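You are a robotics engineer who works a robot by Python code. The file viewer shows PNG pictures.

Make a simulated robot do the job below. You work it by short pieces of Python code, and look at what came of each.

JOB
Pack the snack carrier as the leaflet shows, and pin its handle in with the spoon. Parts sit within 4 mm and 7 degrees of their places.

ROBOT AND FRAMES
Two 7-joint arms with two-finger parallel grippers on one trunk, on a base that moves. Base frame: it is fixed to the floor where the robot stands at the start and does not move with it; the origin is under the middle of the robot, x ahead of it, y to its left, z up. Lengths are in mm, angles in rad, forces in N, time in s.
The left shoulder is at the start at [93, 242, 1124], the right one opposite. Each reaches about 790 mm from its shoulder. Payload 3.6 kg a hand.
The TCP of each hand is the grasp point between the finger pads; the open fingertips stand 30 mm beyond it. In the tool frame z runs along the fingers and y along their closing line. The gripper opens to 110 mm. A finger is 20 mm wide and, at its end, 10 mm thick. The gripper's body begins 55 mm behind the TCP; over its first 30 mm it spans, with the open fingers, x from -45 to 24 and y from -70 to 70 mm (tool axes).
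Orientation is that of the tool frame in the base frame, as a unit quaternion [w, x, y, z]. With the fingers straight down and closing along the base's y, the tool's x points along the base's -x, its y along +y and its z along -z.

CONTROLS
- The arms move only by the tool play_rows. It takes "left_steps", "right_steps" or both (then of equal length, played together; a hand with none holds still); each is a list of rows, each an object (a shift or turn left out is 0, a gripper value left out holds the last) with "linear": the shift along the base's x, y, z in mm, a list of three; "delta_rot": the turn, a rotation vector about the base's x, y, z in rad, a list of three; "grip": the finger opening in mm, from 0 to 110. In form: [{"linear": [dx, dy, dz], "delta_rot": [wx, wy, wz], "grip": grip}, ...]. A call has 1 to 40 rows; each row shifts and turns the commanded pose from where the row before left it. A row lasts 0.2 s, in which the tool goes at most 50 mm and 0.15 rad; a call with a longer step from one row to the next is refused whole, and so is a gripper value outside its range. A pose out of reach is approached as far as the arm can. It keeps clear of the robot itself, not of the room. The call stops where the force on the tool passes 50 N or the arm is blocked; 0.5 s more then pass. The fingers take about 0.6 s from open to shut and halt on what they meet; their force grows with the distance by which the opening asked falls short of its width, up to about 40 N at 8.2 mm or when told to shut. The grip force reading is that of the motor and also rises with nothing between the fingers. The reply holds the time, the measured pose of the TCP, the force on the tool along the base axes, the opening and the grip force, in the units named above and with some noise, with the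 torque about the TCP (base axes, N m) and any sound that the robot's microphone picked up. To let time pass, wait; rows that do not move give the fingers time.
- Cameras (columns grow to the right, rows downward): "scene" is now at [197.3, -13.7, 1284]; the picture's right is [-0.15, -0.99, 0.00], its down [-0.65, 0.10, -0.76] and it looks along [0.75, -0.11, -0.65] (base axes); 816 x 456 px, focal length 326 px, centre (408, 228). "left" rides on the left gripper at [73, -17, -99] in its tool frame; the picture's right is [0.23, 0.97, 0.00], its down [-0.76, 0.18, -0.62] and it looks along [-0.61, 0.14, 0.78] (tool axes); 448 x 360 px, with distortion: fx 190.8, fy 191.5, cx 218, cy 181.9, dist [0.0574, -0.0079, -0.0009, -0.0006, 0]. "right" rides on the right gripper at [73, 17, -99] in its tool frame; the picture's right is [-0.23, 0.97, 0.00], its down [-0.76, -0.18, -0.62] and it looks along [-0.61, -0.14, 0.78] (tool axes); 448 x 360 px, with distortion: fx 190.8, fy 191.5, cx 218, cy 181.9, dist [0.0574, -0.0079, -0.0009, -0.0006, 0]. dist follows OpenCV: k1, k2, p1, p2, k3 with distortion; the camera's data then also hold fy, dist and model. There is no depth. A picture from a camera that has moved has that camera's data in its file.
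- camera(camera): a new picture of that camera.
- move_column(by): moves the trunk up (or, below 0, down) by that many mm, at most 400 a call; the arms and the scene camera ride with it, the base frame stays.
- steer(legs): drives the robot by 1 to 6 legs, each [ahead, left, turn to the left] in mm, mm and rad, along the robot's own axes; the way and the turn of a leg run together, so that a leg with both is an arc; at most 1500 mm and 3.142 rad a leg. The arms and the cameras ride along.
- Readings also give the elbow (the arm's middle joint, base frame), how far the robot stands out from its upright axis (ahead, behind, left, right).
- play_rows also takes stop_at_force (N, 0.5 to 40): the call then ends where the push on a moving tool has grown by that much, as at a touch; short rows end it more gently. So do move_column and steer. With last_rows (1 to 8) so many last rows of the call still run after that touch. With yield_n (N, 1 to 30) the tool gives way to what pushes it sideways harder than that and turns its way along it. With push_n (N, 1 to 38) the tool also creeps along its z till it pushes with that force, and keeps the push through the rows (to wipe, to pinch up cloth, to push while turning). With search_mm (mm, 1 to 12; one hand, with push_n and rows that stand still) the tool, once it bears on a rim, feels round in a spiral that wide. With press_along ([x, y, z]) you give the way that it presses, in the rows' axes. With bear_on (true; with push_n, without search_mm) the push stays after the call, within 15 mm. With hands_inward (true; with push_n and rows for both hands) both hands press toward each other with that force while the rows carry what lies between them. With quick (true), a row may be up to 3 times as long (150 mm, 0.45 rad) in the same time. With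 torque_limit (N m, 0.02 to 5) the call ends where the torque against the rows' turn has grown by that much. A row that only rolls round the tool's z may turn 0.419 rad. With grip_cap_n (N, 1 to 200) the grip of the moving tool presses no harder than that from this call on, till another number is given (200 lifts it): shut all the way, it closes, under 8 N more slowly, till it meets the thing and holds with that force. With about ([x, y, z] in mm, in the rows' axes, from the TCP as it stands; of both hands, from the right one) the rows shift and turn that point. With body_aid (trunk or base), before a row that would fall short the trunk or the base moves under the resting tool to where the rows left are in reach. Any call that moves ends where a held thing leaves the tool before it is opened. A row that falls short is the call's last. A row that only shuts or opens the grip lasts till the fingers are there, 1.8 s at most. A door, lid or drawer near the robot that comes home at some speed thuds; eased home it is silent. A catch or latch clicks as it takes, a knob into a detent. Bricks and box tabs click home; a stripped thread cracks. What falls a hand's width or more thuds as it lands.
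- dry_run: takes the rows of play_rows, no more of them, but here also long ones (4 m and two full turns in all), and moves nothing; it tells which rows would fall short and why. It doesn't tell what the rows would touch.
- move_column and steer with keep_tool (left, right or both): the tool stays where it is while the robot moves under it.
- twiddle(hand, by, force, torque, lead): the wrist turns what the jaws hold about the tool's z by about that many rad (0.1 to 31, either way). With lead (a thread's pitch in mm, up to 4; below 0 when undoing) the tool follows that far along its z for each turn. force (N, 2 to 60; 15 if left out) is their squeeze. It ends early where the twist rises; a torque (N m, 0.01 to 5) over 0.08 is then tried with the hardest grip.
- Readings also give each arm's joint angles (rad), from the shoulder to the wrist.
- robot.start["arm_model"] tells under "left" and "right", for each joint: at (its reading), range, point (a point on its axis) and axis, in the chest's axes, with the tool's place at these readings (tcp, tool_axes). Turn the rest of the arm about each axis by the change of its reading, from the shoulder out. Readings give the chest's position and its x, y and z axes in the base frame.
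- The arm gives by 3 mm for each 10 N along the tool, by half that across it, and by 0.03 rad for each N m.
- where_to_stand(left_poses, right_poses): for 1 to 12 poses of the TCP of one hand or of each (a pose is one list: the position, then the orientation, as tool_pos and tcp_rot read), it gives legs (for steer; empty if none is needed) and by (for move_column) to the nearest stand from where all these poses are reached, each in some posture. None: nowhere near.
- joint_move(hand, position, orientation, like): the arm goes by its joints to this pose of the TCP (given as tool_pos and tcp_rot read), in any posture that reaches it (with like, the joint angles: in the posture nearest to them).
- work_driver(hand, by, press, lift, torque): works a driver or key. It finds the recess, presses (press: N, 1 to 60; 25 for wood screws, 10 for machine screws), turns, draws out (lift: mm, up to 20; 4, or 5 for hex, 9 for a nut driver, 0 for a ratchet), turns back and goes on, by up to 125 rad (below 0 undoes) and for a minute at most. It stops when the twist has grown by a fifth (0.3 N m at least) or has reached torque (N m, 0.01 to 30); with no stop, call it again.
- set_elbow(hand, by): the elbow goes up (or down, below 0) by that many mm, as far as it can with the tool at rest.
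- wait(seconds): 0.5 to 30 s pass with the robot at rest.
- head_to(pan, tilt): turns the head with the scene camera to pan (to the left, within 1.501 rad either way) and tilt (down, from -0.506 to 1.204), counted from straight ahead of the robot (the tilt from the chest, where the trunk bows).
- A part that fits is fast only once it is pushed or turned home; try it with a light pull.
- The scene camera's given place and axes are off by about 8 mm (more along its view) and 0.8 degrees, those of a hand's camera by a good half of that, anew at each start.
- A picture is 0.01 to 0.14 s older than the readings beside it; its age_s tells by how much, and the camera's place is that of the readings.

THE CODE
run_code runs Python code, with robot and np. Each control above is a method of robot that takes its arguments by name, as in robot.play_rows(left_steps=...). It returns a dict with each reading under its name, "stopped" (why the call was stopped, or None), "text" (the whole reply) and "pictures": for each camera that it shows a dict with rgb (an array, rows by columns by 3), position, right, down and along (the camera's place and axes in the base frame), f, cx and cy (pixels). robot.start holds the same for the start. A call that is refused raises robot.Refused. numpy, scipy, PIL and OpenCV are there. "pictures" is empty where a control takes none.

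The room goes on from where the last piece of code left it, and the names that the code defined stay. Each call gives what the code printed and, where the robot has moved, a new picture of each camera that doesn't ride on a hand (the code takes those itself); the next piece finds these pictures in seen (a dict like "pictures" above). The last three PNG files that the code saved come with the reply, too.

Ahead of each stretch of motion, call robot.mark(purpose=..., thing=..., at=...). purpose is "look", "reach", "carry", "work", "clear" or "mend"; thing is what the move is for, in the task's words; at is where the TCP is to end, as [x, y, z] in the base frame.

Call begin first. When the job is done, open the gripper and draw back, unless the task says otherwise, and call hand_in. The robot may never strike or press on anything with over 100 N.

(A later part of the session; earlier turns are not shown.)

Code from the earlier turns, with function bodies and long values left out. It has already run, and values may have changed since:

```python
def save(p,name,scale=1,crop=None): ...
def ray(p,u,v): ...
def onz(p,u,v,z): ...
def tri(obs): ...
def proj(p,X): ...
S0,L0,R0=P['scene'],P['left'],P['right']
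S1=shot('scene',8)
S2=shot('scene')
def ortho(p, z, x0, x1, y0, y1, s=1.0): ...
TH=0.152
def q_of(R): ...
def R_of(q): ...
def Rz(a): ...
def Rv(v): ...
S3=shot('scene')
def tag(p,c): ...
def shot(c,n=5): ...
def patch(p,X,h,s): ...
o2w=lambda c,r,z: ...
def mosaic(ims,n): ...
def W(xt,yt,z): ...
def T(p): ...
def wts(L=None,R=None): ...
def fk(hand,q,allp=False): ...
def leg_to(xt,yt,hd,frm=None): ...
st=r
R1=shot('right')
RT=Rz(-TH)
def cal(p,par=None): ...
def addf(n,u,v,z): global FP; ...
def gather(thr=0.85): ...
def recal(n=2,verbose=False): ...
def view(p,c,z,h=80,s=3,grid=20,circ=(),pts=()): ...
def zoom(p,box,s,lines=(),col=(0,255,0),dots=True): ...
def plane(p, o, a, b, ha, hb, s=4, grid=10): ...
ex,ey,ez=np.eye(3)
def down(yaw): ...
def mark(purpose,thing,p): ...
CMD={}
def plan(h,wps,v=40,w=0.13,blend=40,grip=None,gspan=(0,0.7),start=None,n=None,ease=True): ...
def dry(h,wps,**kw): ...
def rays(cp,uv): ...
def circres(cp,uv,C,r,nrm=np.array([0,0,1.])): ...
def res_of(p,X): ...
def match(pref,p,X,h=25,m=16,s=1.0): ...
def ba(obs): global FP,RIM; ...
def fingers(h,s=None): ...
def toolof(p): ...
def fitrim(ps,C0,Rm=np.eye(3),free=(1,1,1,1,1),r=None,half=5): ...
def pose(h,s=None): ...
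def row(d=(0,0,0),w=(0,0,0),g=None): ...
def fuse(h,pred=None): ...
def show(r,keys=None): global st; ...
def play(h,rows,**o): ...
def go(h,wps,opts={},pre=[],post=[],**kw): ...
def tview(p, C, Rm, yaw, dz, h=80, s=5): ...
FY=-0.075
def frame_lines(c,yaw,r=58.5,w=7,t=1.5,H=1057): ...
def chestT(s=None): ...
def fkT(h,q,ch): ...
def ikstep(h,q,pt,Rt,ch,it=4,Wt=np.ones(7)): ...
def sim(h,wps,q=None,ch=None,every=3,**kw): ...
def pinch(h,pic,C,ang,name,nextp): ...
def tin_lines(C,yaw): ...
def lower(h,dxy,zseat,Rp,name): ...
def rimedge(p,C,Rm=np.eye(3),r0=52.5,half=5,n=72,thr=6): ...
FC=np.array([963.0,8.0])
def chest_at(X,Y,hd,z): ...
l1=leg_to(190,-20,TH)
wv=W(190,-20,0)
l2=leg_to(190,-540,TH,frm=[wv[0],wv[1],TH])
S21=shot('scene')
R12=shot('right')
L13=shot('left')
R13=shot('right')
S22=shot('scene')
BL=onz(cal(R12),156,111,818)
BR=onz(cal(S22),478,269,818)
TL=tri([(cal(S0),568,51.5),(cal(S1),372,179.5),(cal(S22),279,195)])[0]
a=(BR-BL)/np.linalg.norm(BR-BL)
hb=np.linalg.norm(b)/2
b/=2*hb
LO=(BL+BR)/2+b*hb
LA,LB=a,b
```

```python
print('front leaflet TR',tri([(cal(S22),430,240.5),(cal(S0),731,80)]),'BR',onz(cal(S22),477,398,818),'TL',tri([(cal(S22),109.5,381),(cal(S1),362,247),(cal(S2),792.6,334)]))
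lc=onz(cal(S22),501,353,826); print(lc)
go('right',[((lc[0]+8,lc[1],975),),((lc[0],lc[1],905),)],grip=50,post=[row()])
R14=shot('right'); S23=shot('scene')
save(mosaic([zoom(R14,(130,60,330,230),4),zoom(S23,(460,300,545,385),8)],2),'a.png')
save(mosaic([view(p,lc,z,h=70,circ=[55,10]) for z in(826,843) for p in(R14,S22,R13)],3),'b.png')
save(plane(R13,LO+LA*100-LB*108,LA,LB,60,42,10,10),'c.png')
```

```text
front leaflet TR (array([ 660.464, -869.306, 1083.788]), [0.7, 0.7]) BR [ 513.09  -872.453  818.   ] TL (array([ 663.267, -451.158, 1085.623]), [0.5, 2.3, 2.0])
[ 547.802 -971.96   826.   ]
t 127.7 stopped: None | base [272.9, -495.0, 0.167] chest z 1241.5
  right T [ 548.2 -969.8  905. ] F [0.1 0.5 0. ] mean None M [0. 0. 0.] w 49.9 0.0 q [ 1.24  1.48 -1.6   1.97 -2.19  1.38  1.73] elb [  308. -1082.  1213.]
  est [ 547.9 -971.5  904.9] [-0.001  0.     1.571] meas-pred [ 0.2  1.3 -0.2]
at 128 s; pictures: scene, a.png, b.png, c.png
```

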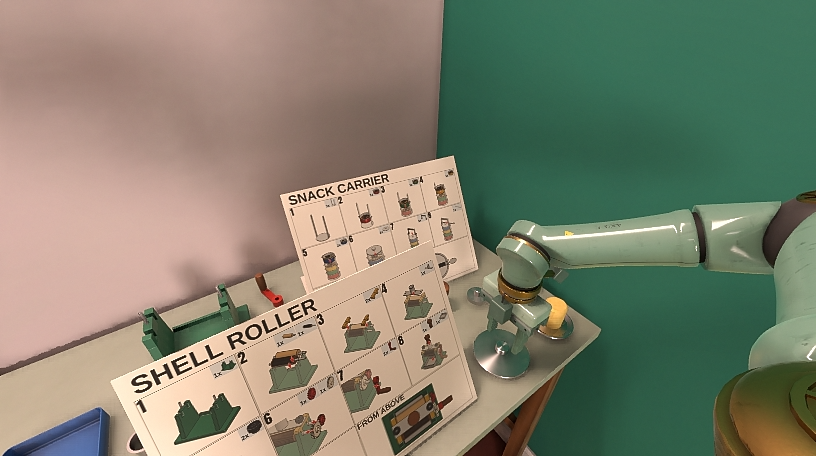

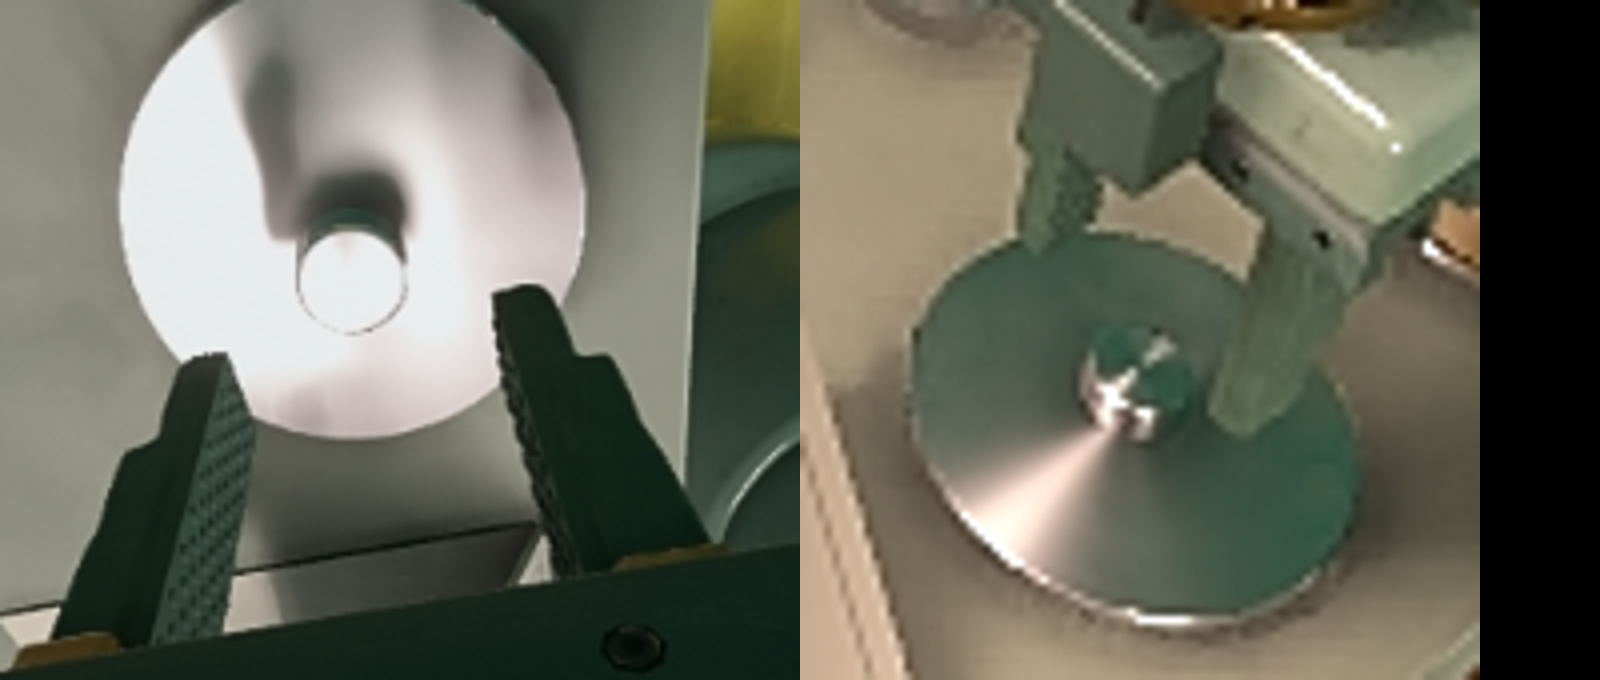

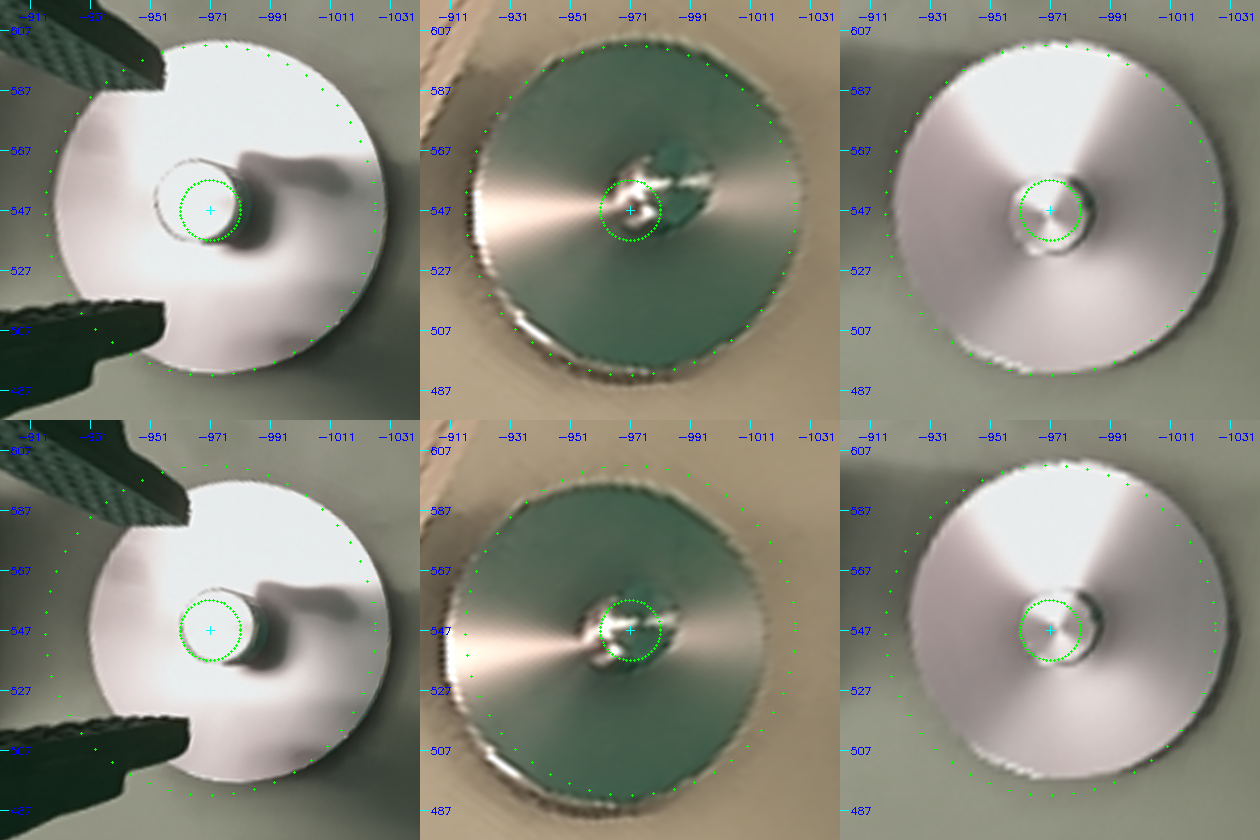

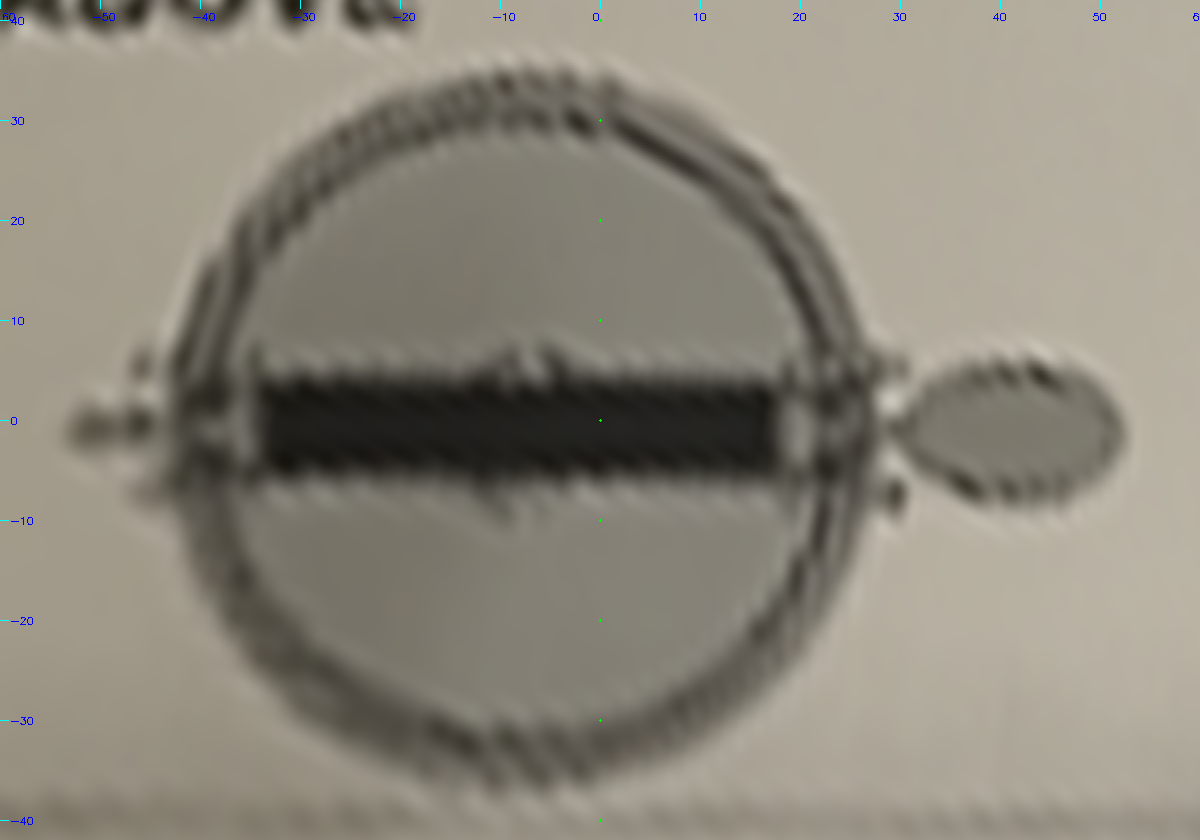

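```python
off=(CMD['right'][0]-toolof(R14)[0])*0.6; print(off)
t=np.array([549+off[0],-975.2+off[1],859.5])
r=go('right',[(t+[0,0,22],),(t,)],v=14,blend=8,grip=40)
play('right',[row(g=0),row()],grip_cap_n=25)
mark('carry','lid',(963,8,1046))
go('right',[(t+[0,0,200],),((560,-960,1165),)],v=40)
R15=shot('right'); p,R=toolof(R15)
save(mosaic([view(R15,p,p[2]-z,h=70,s=4,circ=[55,13]) for z in(33.5,16.5)],2),'b.png')
```

```text
[ 0.061 -0.033  0.221]
t 129.2 stopped: None | base [272.9, -495.0, 0.167] chest z 1242.0
  right T [ 549.5 -973.2  859.7] F [ 0.2 -0.2 -0.3] mean None M [0.02 0.01 0.  ] w 41.1 0.0 q [ 1.22  1.41 -1.71  1.88 -2.18  1.22  1.79] elb [  327. -1077.  1200.]
  est [ 549.  -974.8  859.6] [-0.001  0.     1.571] meas-pred [-0.2  1.6  0.3]
t 130.4 stopped: None | base [272.9, -495.0, 0.167] chest z 1242.0
  right T [ 549.3 -973.3  859.4] F [-0.9 -0.4  0.7] mean [-0.04, -0.02, 0.36] M [-0.   -0.02  0.05] w 24.7 23.2 q [ 1.22  1.41 -1.71  1.87 -2.18  1.22  1.78] elb [  327. -1081.  1198.]
  est [ 548.9 -974.5  859.6] [0.    0.001 1.571] meas-pred [-0.4  1.1 -0.1]
t 132.8 stopped: None | base [272.9, -495.0, 0.167] chest z 1242.0
  right T [ 560.6 -957.1 1164.6] F [ 0.7 -0.6  0. ] mean None M [0.   0.01 0.  ] w 24.7 23.2 q [ 1.69  1.46 -1.19  2.   -2.38  2.49  1.18] elb [  320. -1082.  1248.]
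  est [ 560.1 -959.4 1164.9] [0.001 0.001 1.571] meas-pred [ 0.5  2.3 -0.2]
at 133 s; pictures: scene, b.png
```

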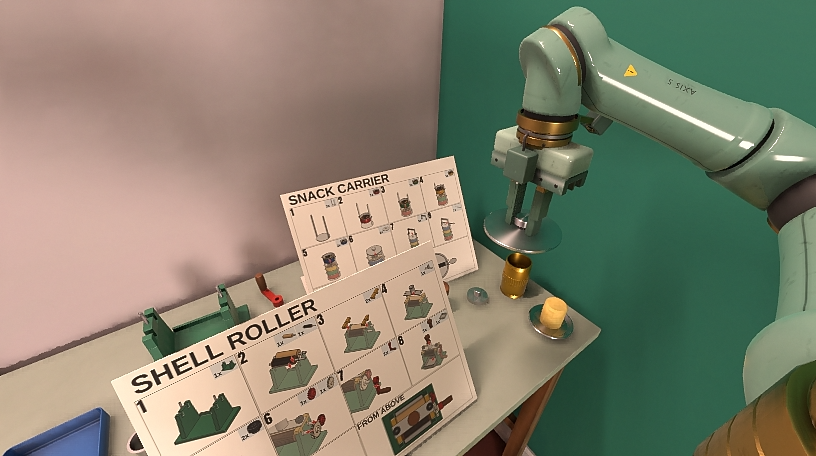

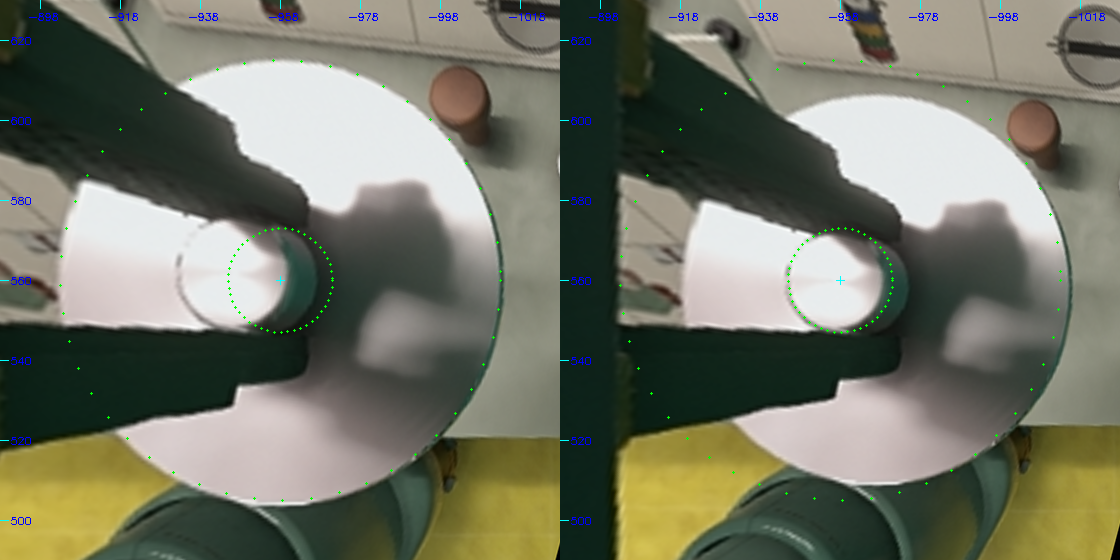

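```python
l1=leg_to(190,-20,TH); wv=W(190,-20,0); l2=leg_to(352,90,TH+0.06,frm=[wv[0],wv[1],TH]); print(l1,l2)
robot.head_to(pan=-0.35,tilt=0.68)
show(robot.steer(legs=[l1,l2])); print(T(np.array([*st['robot x, y, heading'][:2],0])))
show(robot.move_column(by=120,keep_tool='both')); fuse('left'); fuse('right'); print(chestT())
S24=shot('scene')
save(zoom(S24,(260,150,440,330),5,frame_lines(FC,FY)),'a.png')
wps=[((870,-130,1135),down(np.pi/2+FY)),((963,8,1112),)]
q=sim('right',wps+[((963,8,1040),)],every=4); dry('right',wps+[((963,8,1040),),((963,8,1170),),((782,-533,1150),down(np.pi/2+.2)),((782,-533,905),)])
```

```text
[-0.9732186936268471, 510.6404645314158, -0.015000000000000013] [165.25139708375002, 105.10699801983026, 0.06]
t 140.0 stopped: None | base [340.1, 136.4, 0.194] chest z 1242.1
  left T [ 766.1  264.6 1170.3] F [-0.2  0.2 -0.5] mean None M [-0.02 -0.02  0.02] w 15.9 0.1 q [ 2.11  0.72 -1.7   1.96  2.56 -1.95  0.32] elb [ 624.  524. 1343.]
  right T [ 736.5 -326.7 1163.8] F [ 0.9  0.3 -1.5] mean None M [ 0.01 -0.    0.  ] w 24.7 23.2 q [ 1.69  1.46 -1.19  2.01 -2.38  2.5   1.19] elb [ 501. -462. 1249.]
[356.832  83.331   0.   ]
t 142.4 stopped: None | base [340.2, 136.4, 0.194] chest z 1361.6
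  left T [ 764.6  265.4 1169.6] F [-0.   0.6  0.1] mean None M [-0.03 -0.01 -0.01] w 15.9 0.1 q [ 1.75  0.72 -1.75  1.94  2.18 -1.74  0.22] elb [ 621.  522. 1388.]
  right T [ 738.  -328.9 1163.3] F [-0.1  0.9 -1.2] mean None M [0.01 0.01 0.02] w 24.7 22.7 q [ 1.35  1.46 -1.31  2.   -2.22  1.94  1.5 ] elb [ 478. -458. 1351.]
  est [ 765.3  265.9 1170.1] [ 0.003  0.003 -1.492] meas-pred None
  est [ 736.9 -328.8 1164. ] [0.004 0.002 1.602] meas-pred None
(array([ 373.841,   80.118, 1361.6  ]), array([[ 0.998, -0.045,  0.04 ],
       [ 0.045,  0.999, -0.002],
       [-0.04 ,  0.004,  0.999]]))
0 [ 744. -316. 1160.] elb [ 494. -460. 1345.] q [ 1.35  1.41 -1.31  2.   -2.24  1.94  1.53] err 0.0
4 [ 826. -195. 1144.] elb [ 613. -390. 1317.] q [ 1.38  0.96 -1.34  1.78 -2.36  2.01  1.79] err 0.0
8 [ 914.  -65. 1124.] elb [ 698. -258. 1306.] q [ 1.42  0.45 -1.38  1.26 -2.42  1.98  1.82] err 0.0
12 [ 963.    8. 1054.] elb [ 706. -119. 1286.] q [ 1.36  0.   -1.36  0.52 -2.42  1.75  1.66] err 0.0
13 [ 963.    8. 1040.] elb [ 704. -110. 1281.] q [ 1.34 -0.02 -1.36  0.46 -2.41  1.71  1.65] err 0.0
38 every row is in reach
at 142 s; pictures: scene, a.png
```

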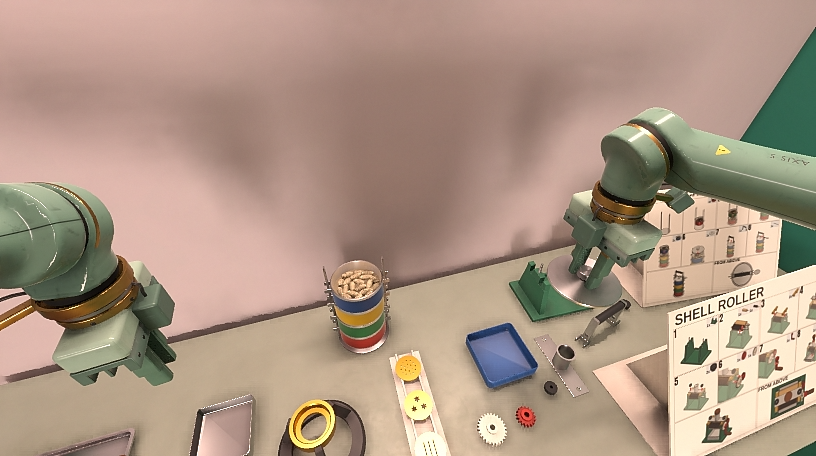

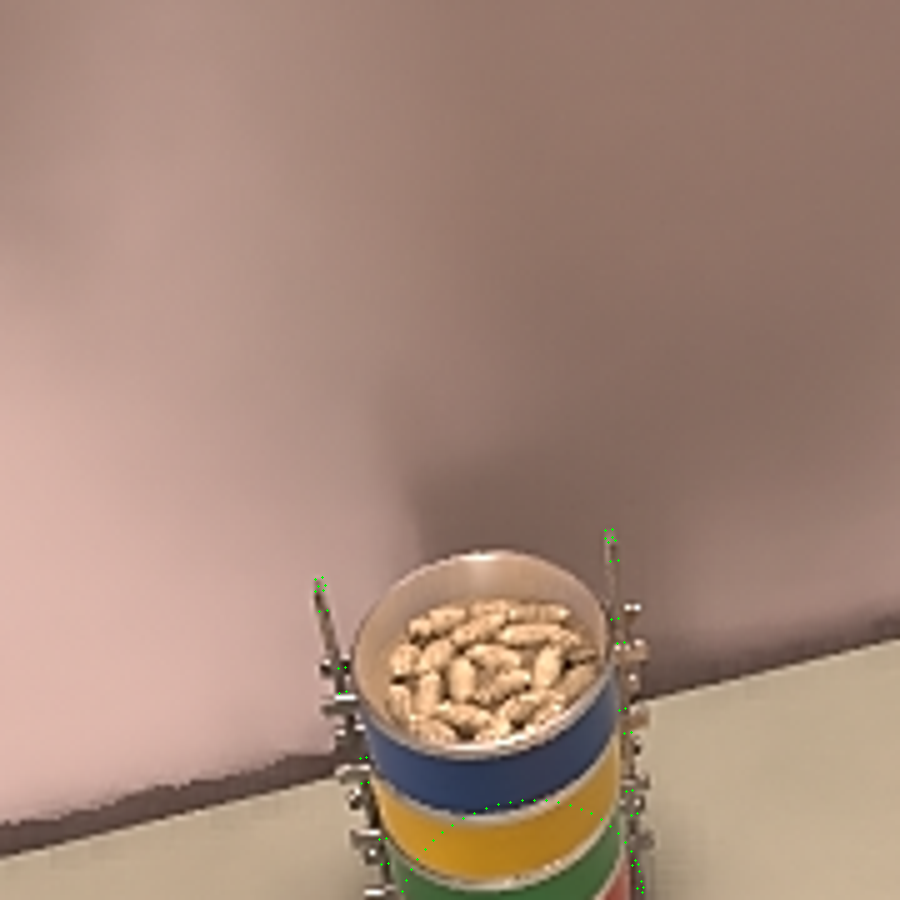

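```python
go('right',wps,v=36,post=[row()])
R16=shot('right'); S25=shot('scene'); p,R=toolof(R16); print(p)
lidl=[[p+R@[55*np.cos(a),55*np.sin(a),33.5] for a in np.linspace(0,6.28,60)]]
save(zoom(R16,(110,0,340,160),5,frame_lines(FC,FY)+lidl,dots=False),'b.png')
save(zoom(S25,(300,200,420,360),6,frame_lines(FC,FY)+lidl),'c.png')
save(view(R16,(960,-50),1057,h=20,s=12,grid=5),'a.png')
```

```text
t 146.4 stopped: None | base [340.3, 136.4, 0.194] chest z 1361.6
  right T [ 962.9    8.6 1113. ] F [-0.3  0.1 -0.3] mean None M [-0.   -0.01 -0.03] w 24.7 22.4 q [ 1.45  0.08 -1.38  0.69 -2.41  1.88  1.69] elb [ 710. -138. 1314.]
  est [ 962.7    8.  1112.7] [-0.001 -0.003  1.496] meas-pred [-0.6  0.1  1.4]
[ 961.845    7.556 1113.77 ]
at 146 s; pictures: scene, b.png, c.png, a.png
```

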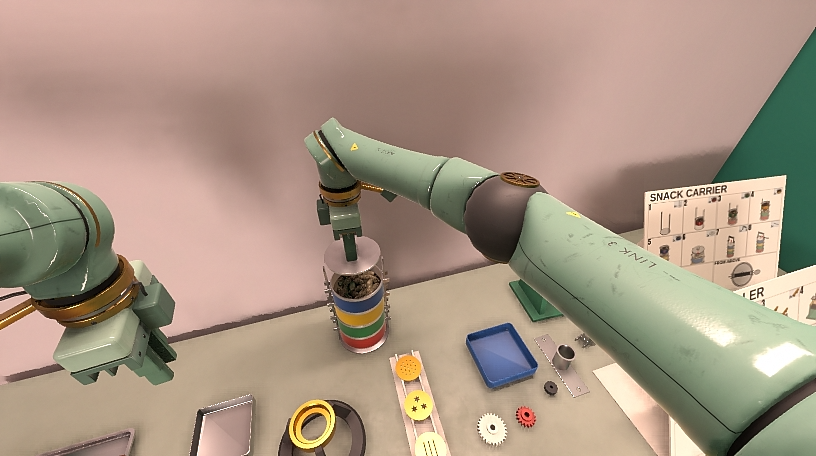

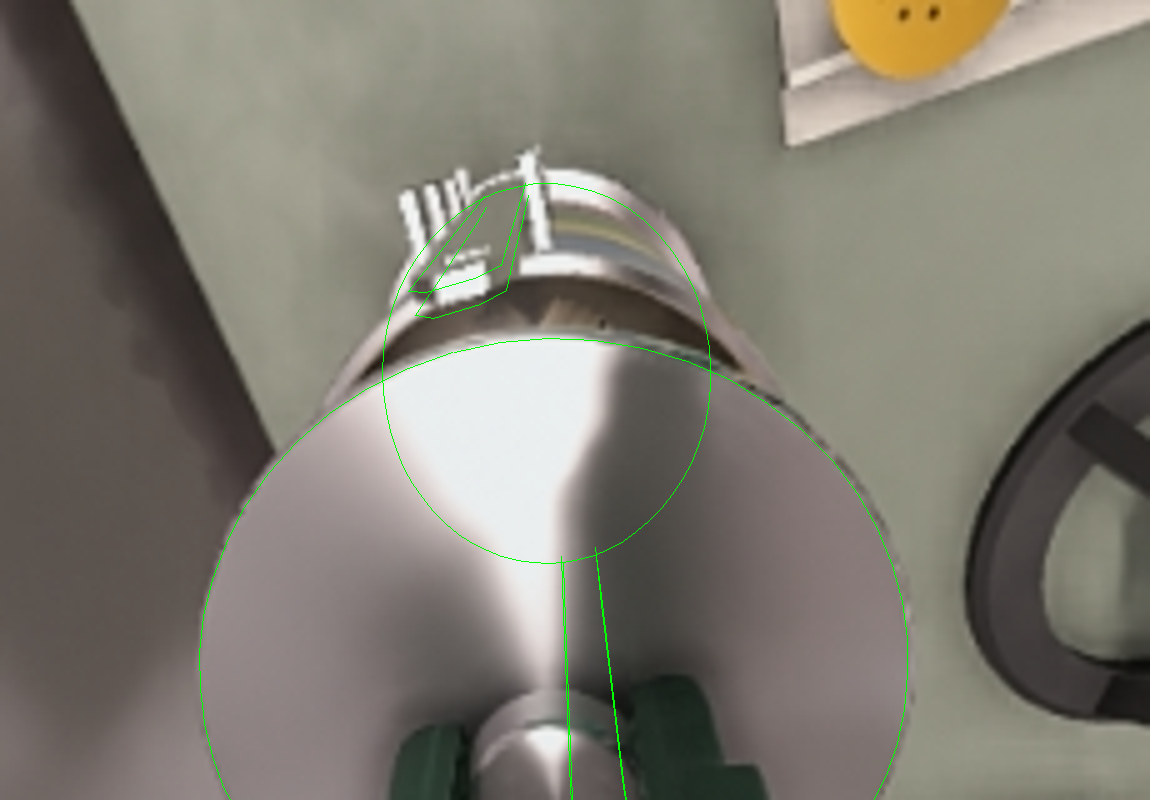

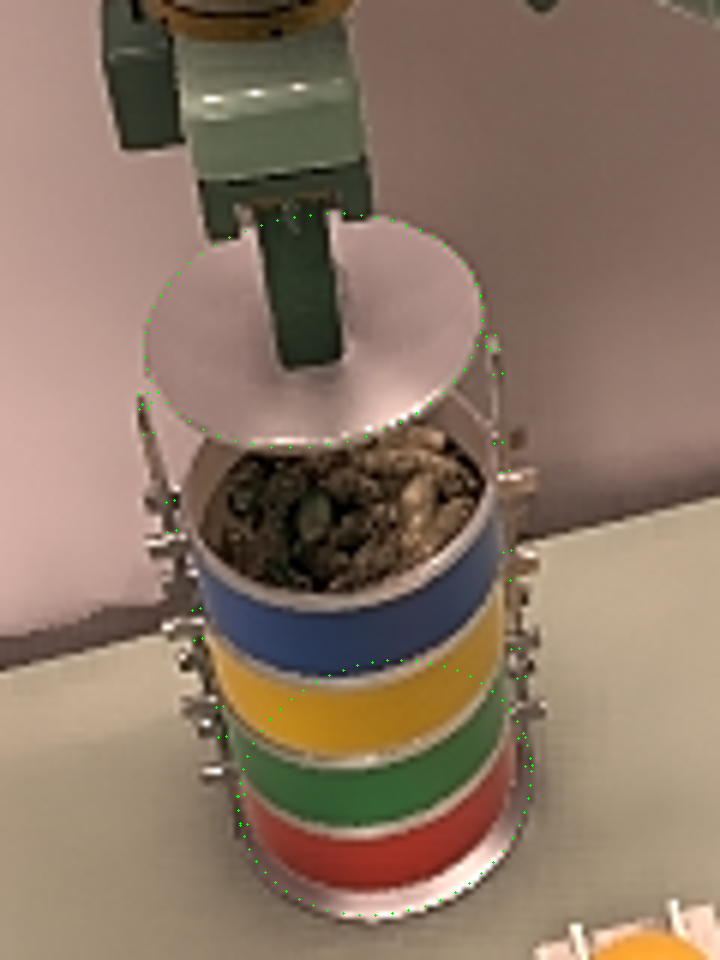

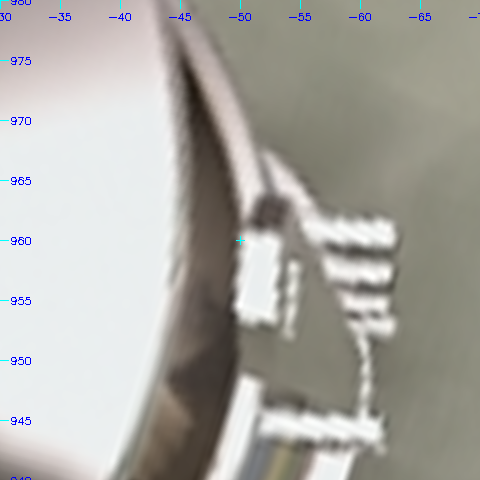

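```python
Rp=down(np.pi/2+FY); pt=np.array([962.4,7.5,0])
r=go('right',[(pt+[0,0,1105],Rp),(pt+[0,0,1056],)],v=9,blend=3,ease=False,opts=dict(stop_at_force=3.5))
if not r['stopped']: go('right',[(pt+[0,0,1036],Rp)],v=2.5,ease=False,opts=dict(stop_at_force=3))
R17=shot('right'); S26=shot('scene'); L14=shot('left')
save(zoom(S26,(300,220,420,360),6),'c.png'); save(zoom(R17,(110,0,340,200),4),'b.png'); save(L14,'a.png',2)
```

```text
t 149.0 stopped: None | base [340.2, 136.4, 0.194] chest z 1361.6
  right T [ 964.2    7.6 1055.6] F [0.6 0.3 0.2] mean None M [-0.   -0.02 -0.04] w 24.7 23.4 q [ 1.36 -0.   -1.38  0.52 -2.41  1.75  1.66] elb [ 702. -114. 1287.]
  est [ 962.7    7.6 1055.9] [0.    0.001 1.495] meas-pred [ 0.9  0.3 -0.3]
t 150.9 stopped: stopped in row 7 (right hand): the force on the tool changed by as much as was asked; the commanded pose now lies on the row's line, as far along as the tool got | base [340.2, 136.4, 0.194] chest z 1361.5
  right T [ 962.7    8.1 1042. ] F [-0.3 -0.1 -1. ] mean None M [-0.01  0.   -0.02] w 24.7 23.3 q [ 1.34 -0.02 -1.37  0.48 -2.4   1.72  1.66] elb [ 703. -108. 1287.]
  est [ 962.     8.  1043.1] [-0.     0.005  1.495] meas-pred None
at 151 s; pictures: scene, c.png, b.png, a.png
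```

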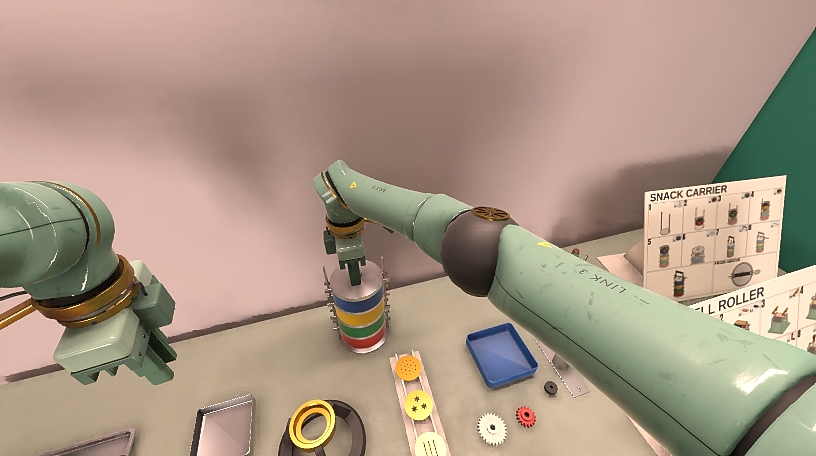

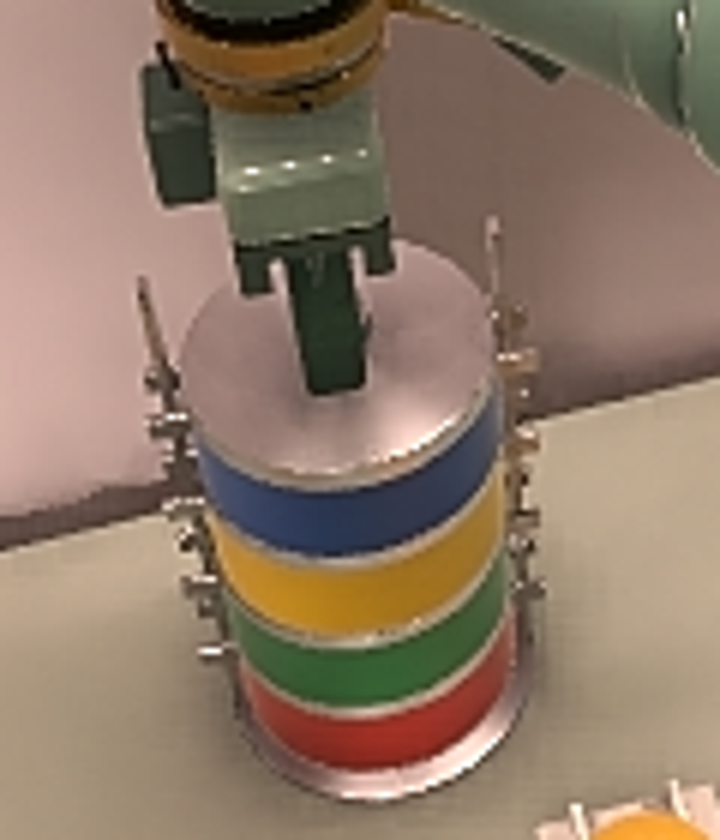

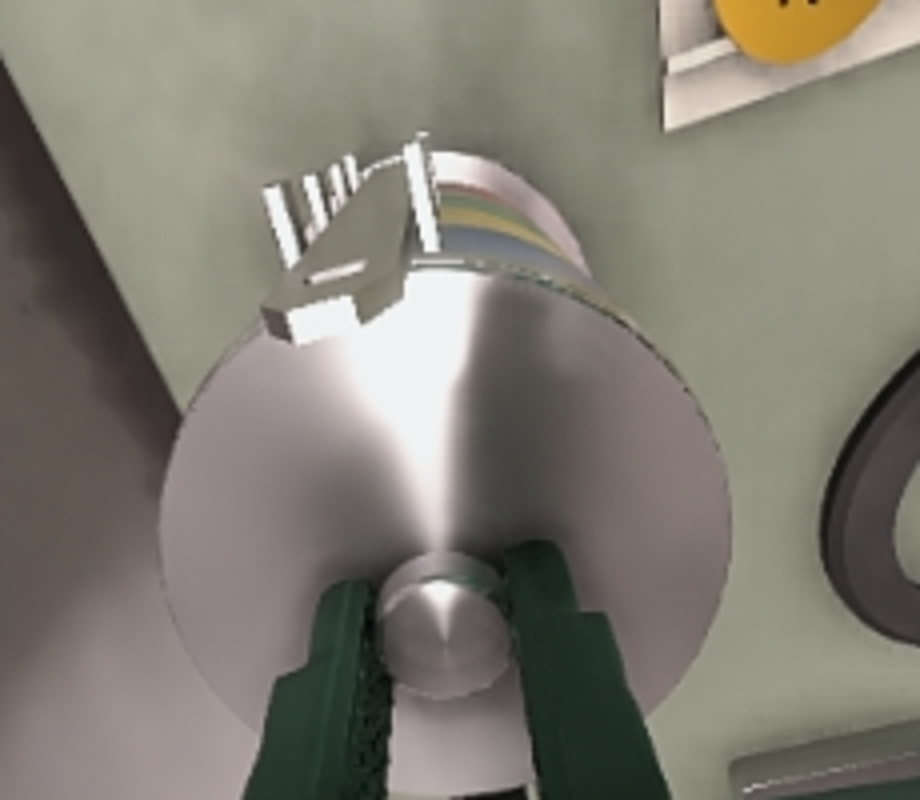

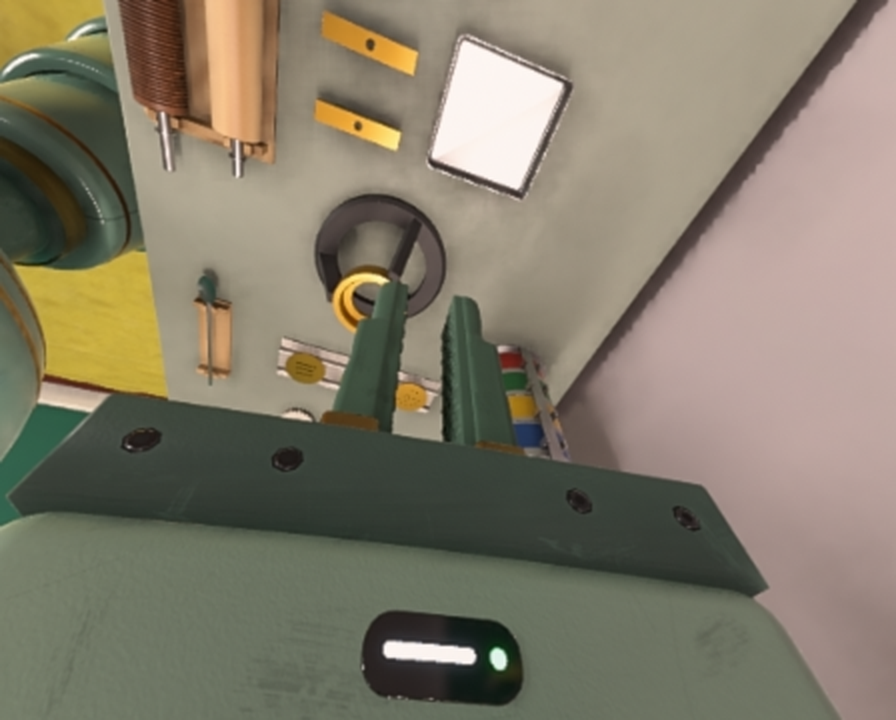

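```python
hy=0.2; HC=np.array([782,-533,0.]); hx=Rz(hy)@ex; hyv=Rz(hy)@ey
save(mosaic([plane(p,HC+ez*860,-hyv,ez,80,55,4) for p in(S24,S2)]+[plane(p,HC+ez*897,-hyv,hx,80,30,4) for p in(S24,L13,R1,R12)]+[plane(p,HC+ez*825,-hyv,hx,80,30,4) for p in(S24,L13,R1,R12)],2),'a.png')
q=sim('right',[((962,8,1105),),((900,-150,1120),),((795,-500,1060),down(np.pi/2+.2)),((782,-533,960),),((782,-533,912),)],every=4)
pts=fkT('right',q,chestT())[2]; print(pts.round())
```

```text
0 [ 963.    9. 1056.] elb [ 707. -121. 1287.] q [ 1.36  0.01 -1.38  0.54 -2.41  1.76  1.67] err 0.0
4 [ 926.  -84. 1114.] elb [ 697. -260. 1305.] q [ 1.41  0.46 -1.39  1.19 -2.4   1.94  1.77] err 0.0
8 [ 876. -232. 1106.] elb [ 625. -376. 1306.] q [ 1.35  0.9  -1.37  1.49 -2.34  1.89  1.6 ] err 0.0
12 [ 831. -381. 1080.] elb [ 550. -434. 1314.] q [ 1.25  1.2  -1.36  1.45 -2.21  1.72  1.23] err 0.0
16 [ 791. -510. 1030.] elb [ 523. -446. 1307.] q [ 1.12  1.28 -1.37  1.12 -2.02  1.5   0.81] err 0.0
20 [ 782. -533.  912.] elb [ 563. -403. 1240.] q [ 0.91  1.02 -1.34  0.62 -1.81  1.24  0.61] err 0.0
[[ 401.  -92. 1358.]
 [ 405. -160. 1358.]
 [ 446. -238. 1326.]
 [ 563. -403. 1240.]
 [ 626. -463. 1198.]
 [ 782. -533. 1102.]
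 [ 782. -533. 1047.]]
at 151 s; pictures: none, as the robot has not moved
```

View /workdir/runs/start0/a.png

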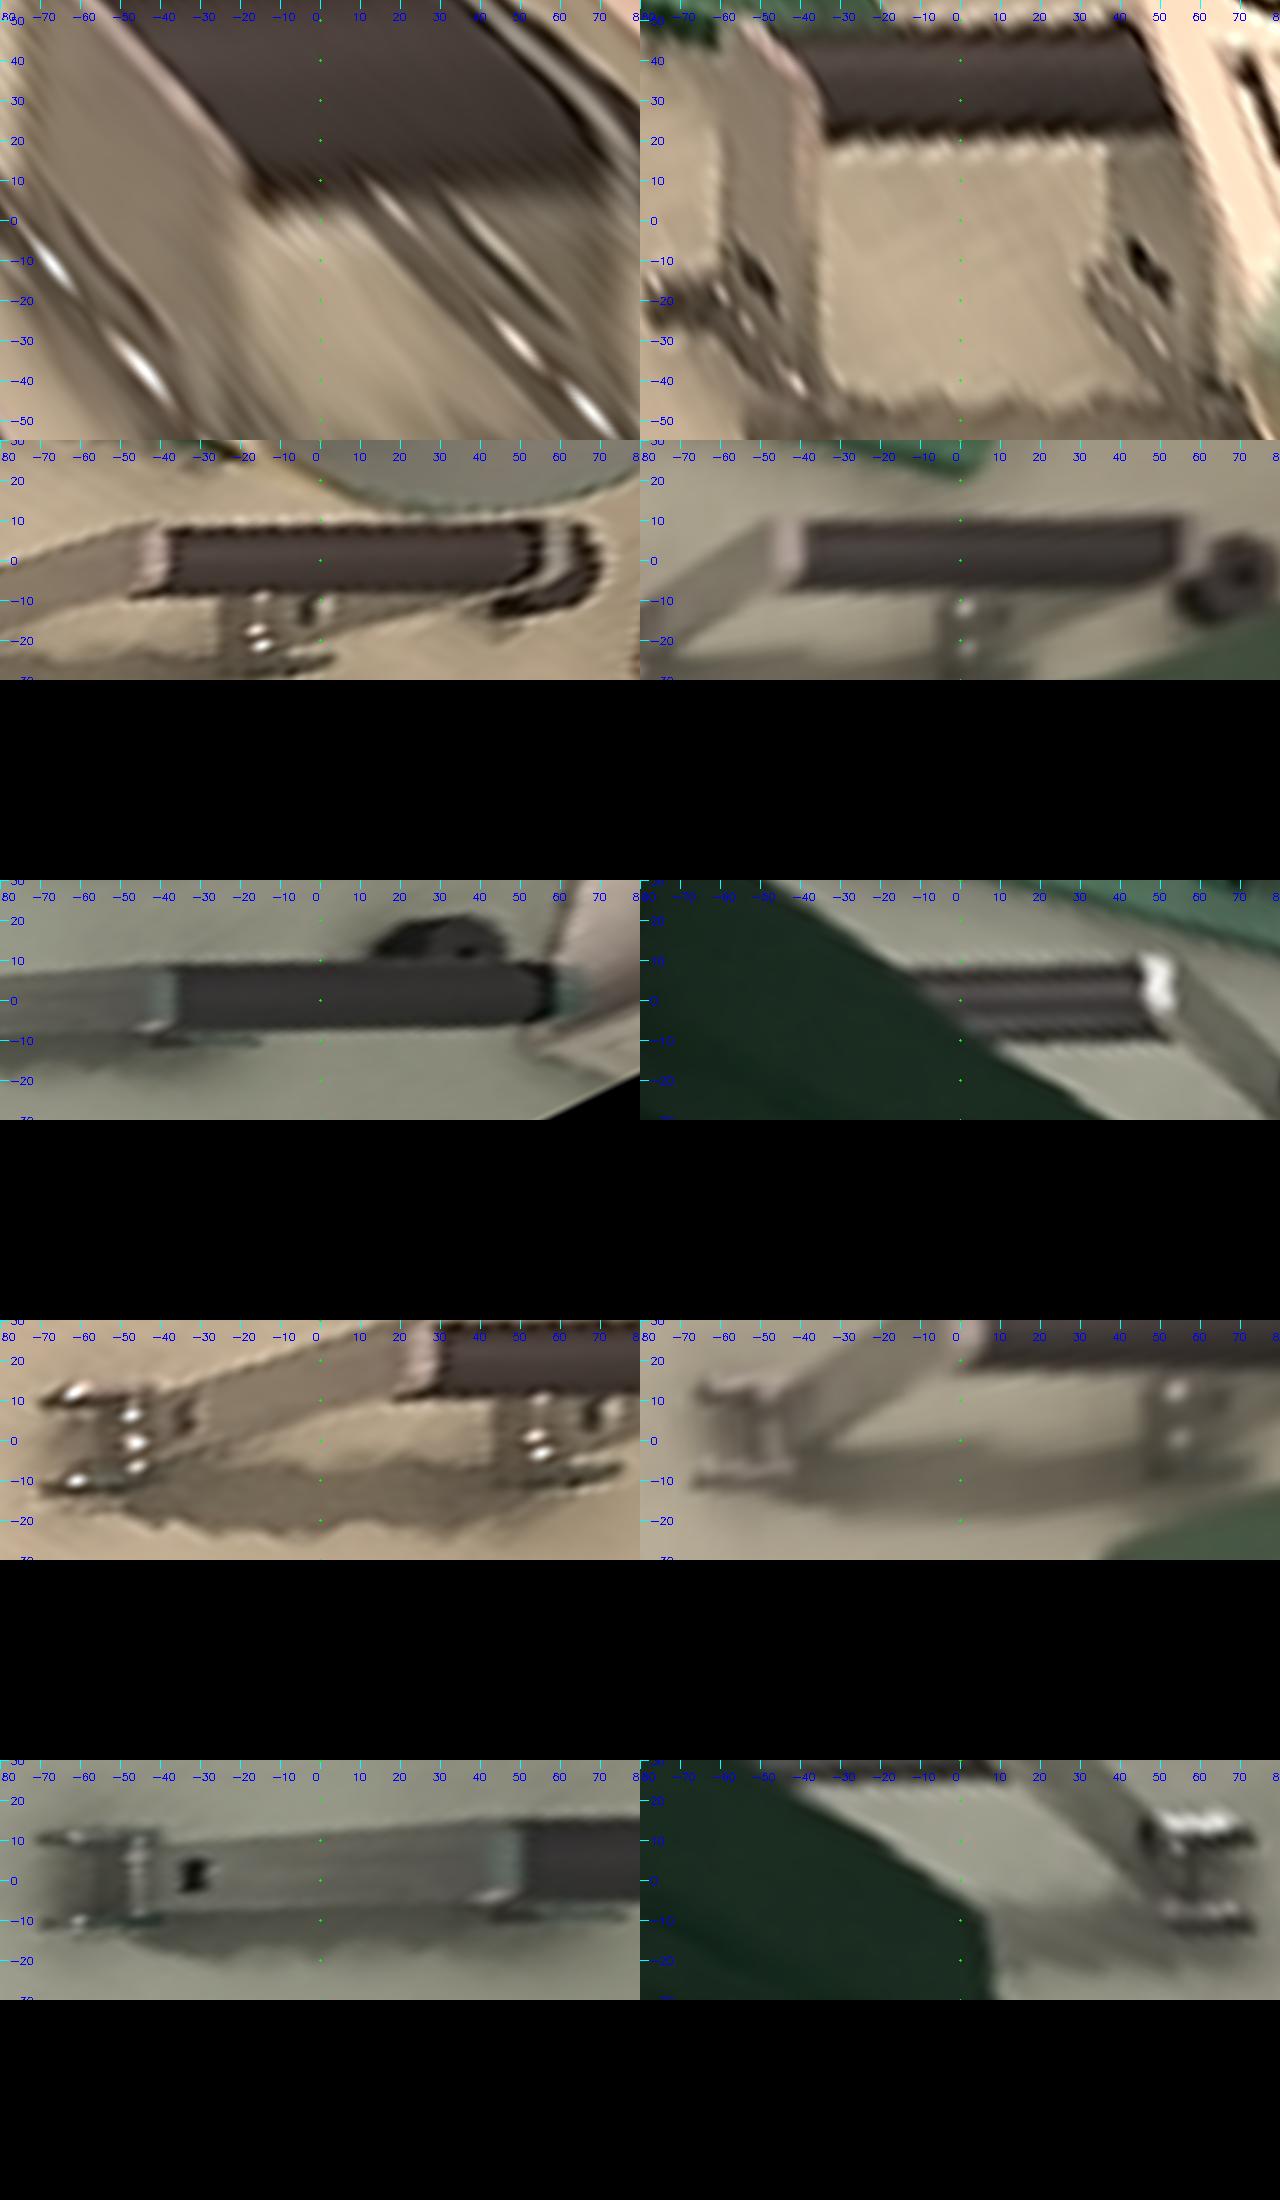

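```python
p0,_=CMD['right']; HC=np.array([782.9,-536,0]); hy=0.21
mark('clear','lid',(900,-150,1120))
rows,_=plan('right',[(p0+[0,0,75],),((900,-150,1125),),((797,-505,1060),down(np.pi/2+hy)),(HC+ez*985,),(HC+ez*950,)],blend=35)
cum=np.cumsum([RT@r_['linear'] for r_ in rows],0); k=int(np.argmax(cum[:,2]>55))
play('right',[row(g=42),row()]+[row((0,0,z)) for z in(12,28,25,10)])
mark('reach','handle',HC+ez*913)
go('right',[((900,-150,1125),),((797,-505,1060),down(np.pi/2+hy)),(HC+ez*985,),(HC+ez*950,)],blend=35,post=[row()])
R18=shot('right'); S27=shot('scene')
hx=Rz(hy)@ex; hyv=Rz(hy)@ey
save(mosaic([plane(R18,HC+ez*z,-hyv,hx,80,25,6) for z in(895,903,827)],1),'a.png'); save(R18,'b.png',2)
print(toolof(R18)[0]); print(fkT('right',st['right_joint angles'],chestT())[2].round())
```

```text
t 152.8 stopped: None | base [340.2, 136.4, 0.194] chest z 1361.6
  right T [ 961.3    7.3 1118.1] F [0.  0.2 0. ] mean None M [-0.03  0.01 -0.01] w 42.0 0.1 q [ 1.46  0.08 -1.41  0.69 -2.39  1.9   1.69] elb [ 709. -140. 1320.]
  est [ 961.5    7.7 1118.2] [-0.     0.004  1.494] meas-pred [-1.  -0.8  0.2]
t 158.0 stopped: None | base [340.2, 136.4, 0.194] chest z 1361.6
  right T [ 785.6 -534.5  948.5] F [ 0.5 -0.3  0.2] mean None M [-0.02  0.   -0.01] w 42.0 0.1 q [ 0.95  1.11 -1.34  0.77 -1.87  1.31  0.65] elb [ 545. -417. 1267.]
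  est [ 785.2 -534.7  948.6] [ 0.001 -0.005  1.78 ] meas-pred [ 2.3  1.3 -1.4]
[ 784.816 -534.827  948.611]
[[ 401.  -92. 1358.]
 [ 405. -160. 1358.]
 [ 441. -243. 1332.]
 [ 550. -421. 1262.]
 [ 619. -476. 1223.]
 [ 785. -534. 1136.]
 [ 785. -534. 1081.]]
at 158 s; pictures: scene, a.png, b.png
```

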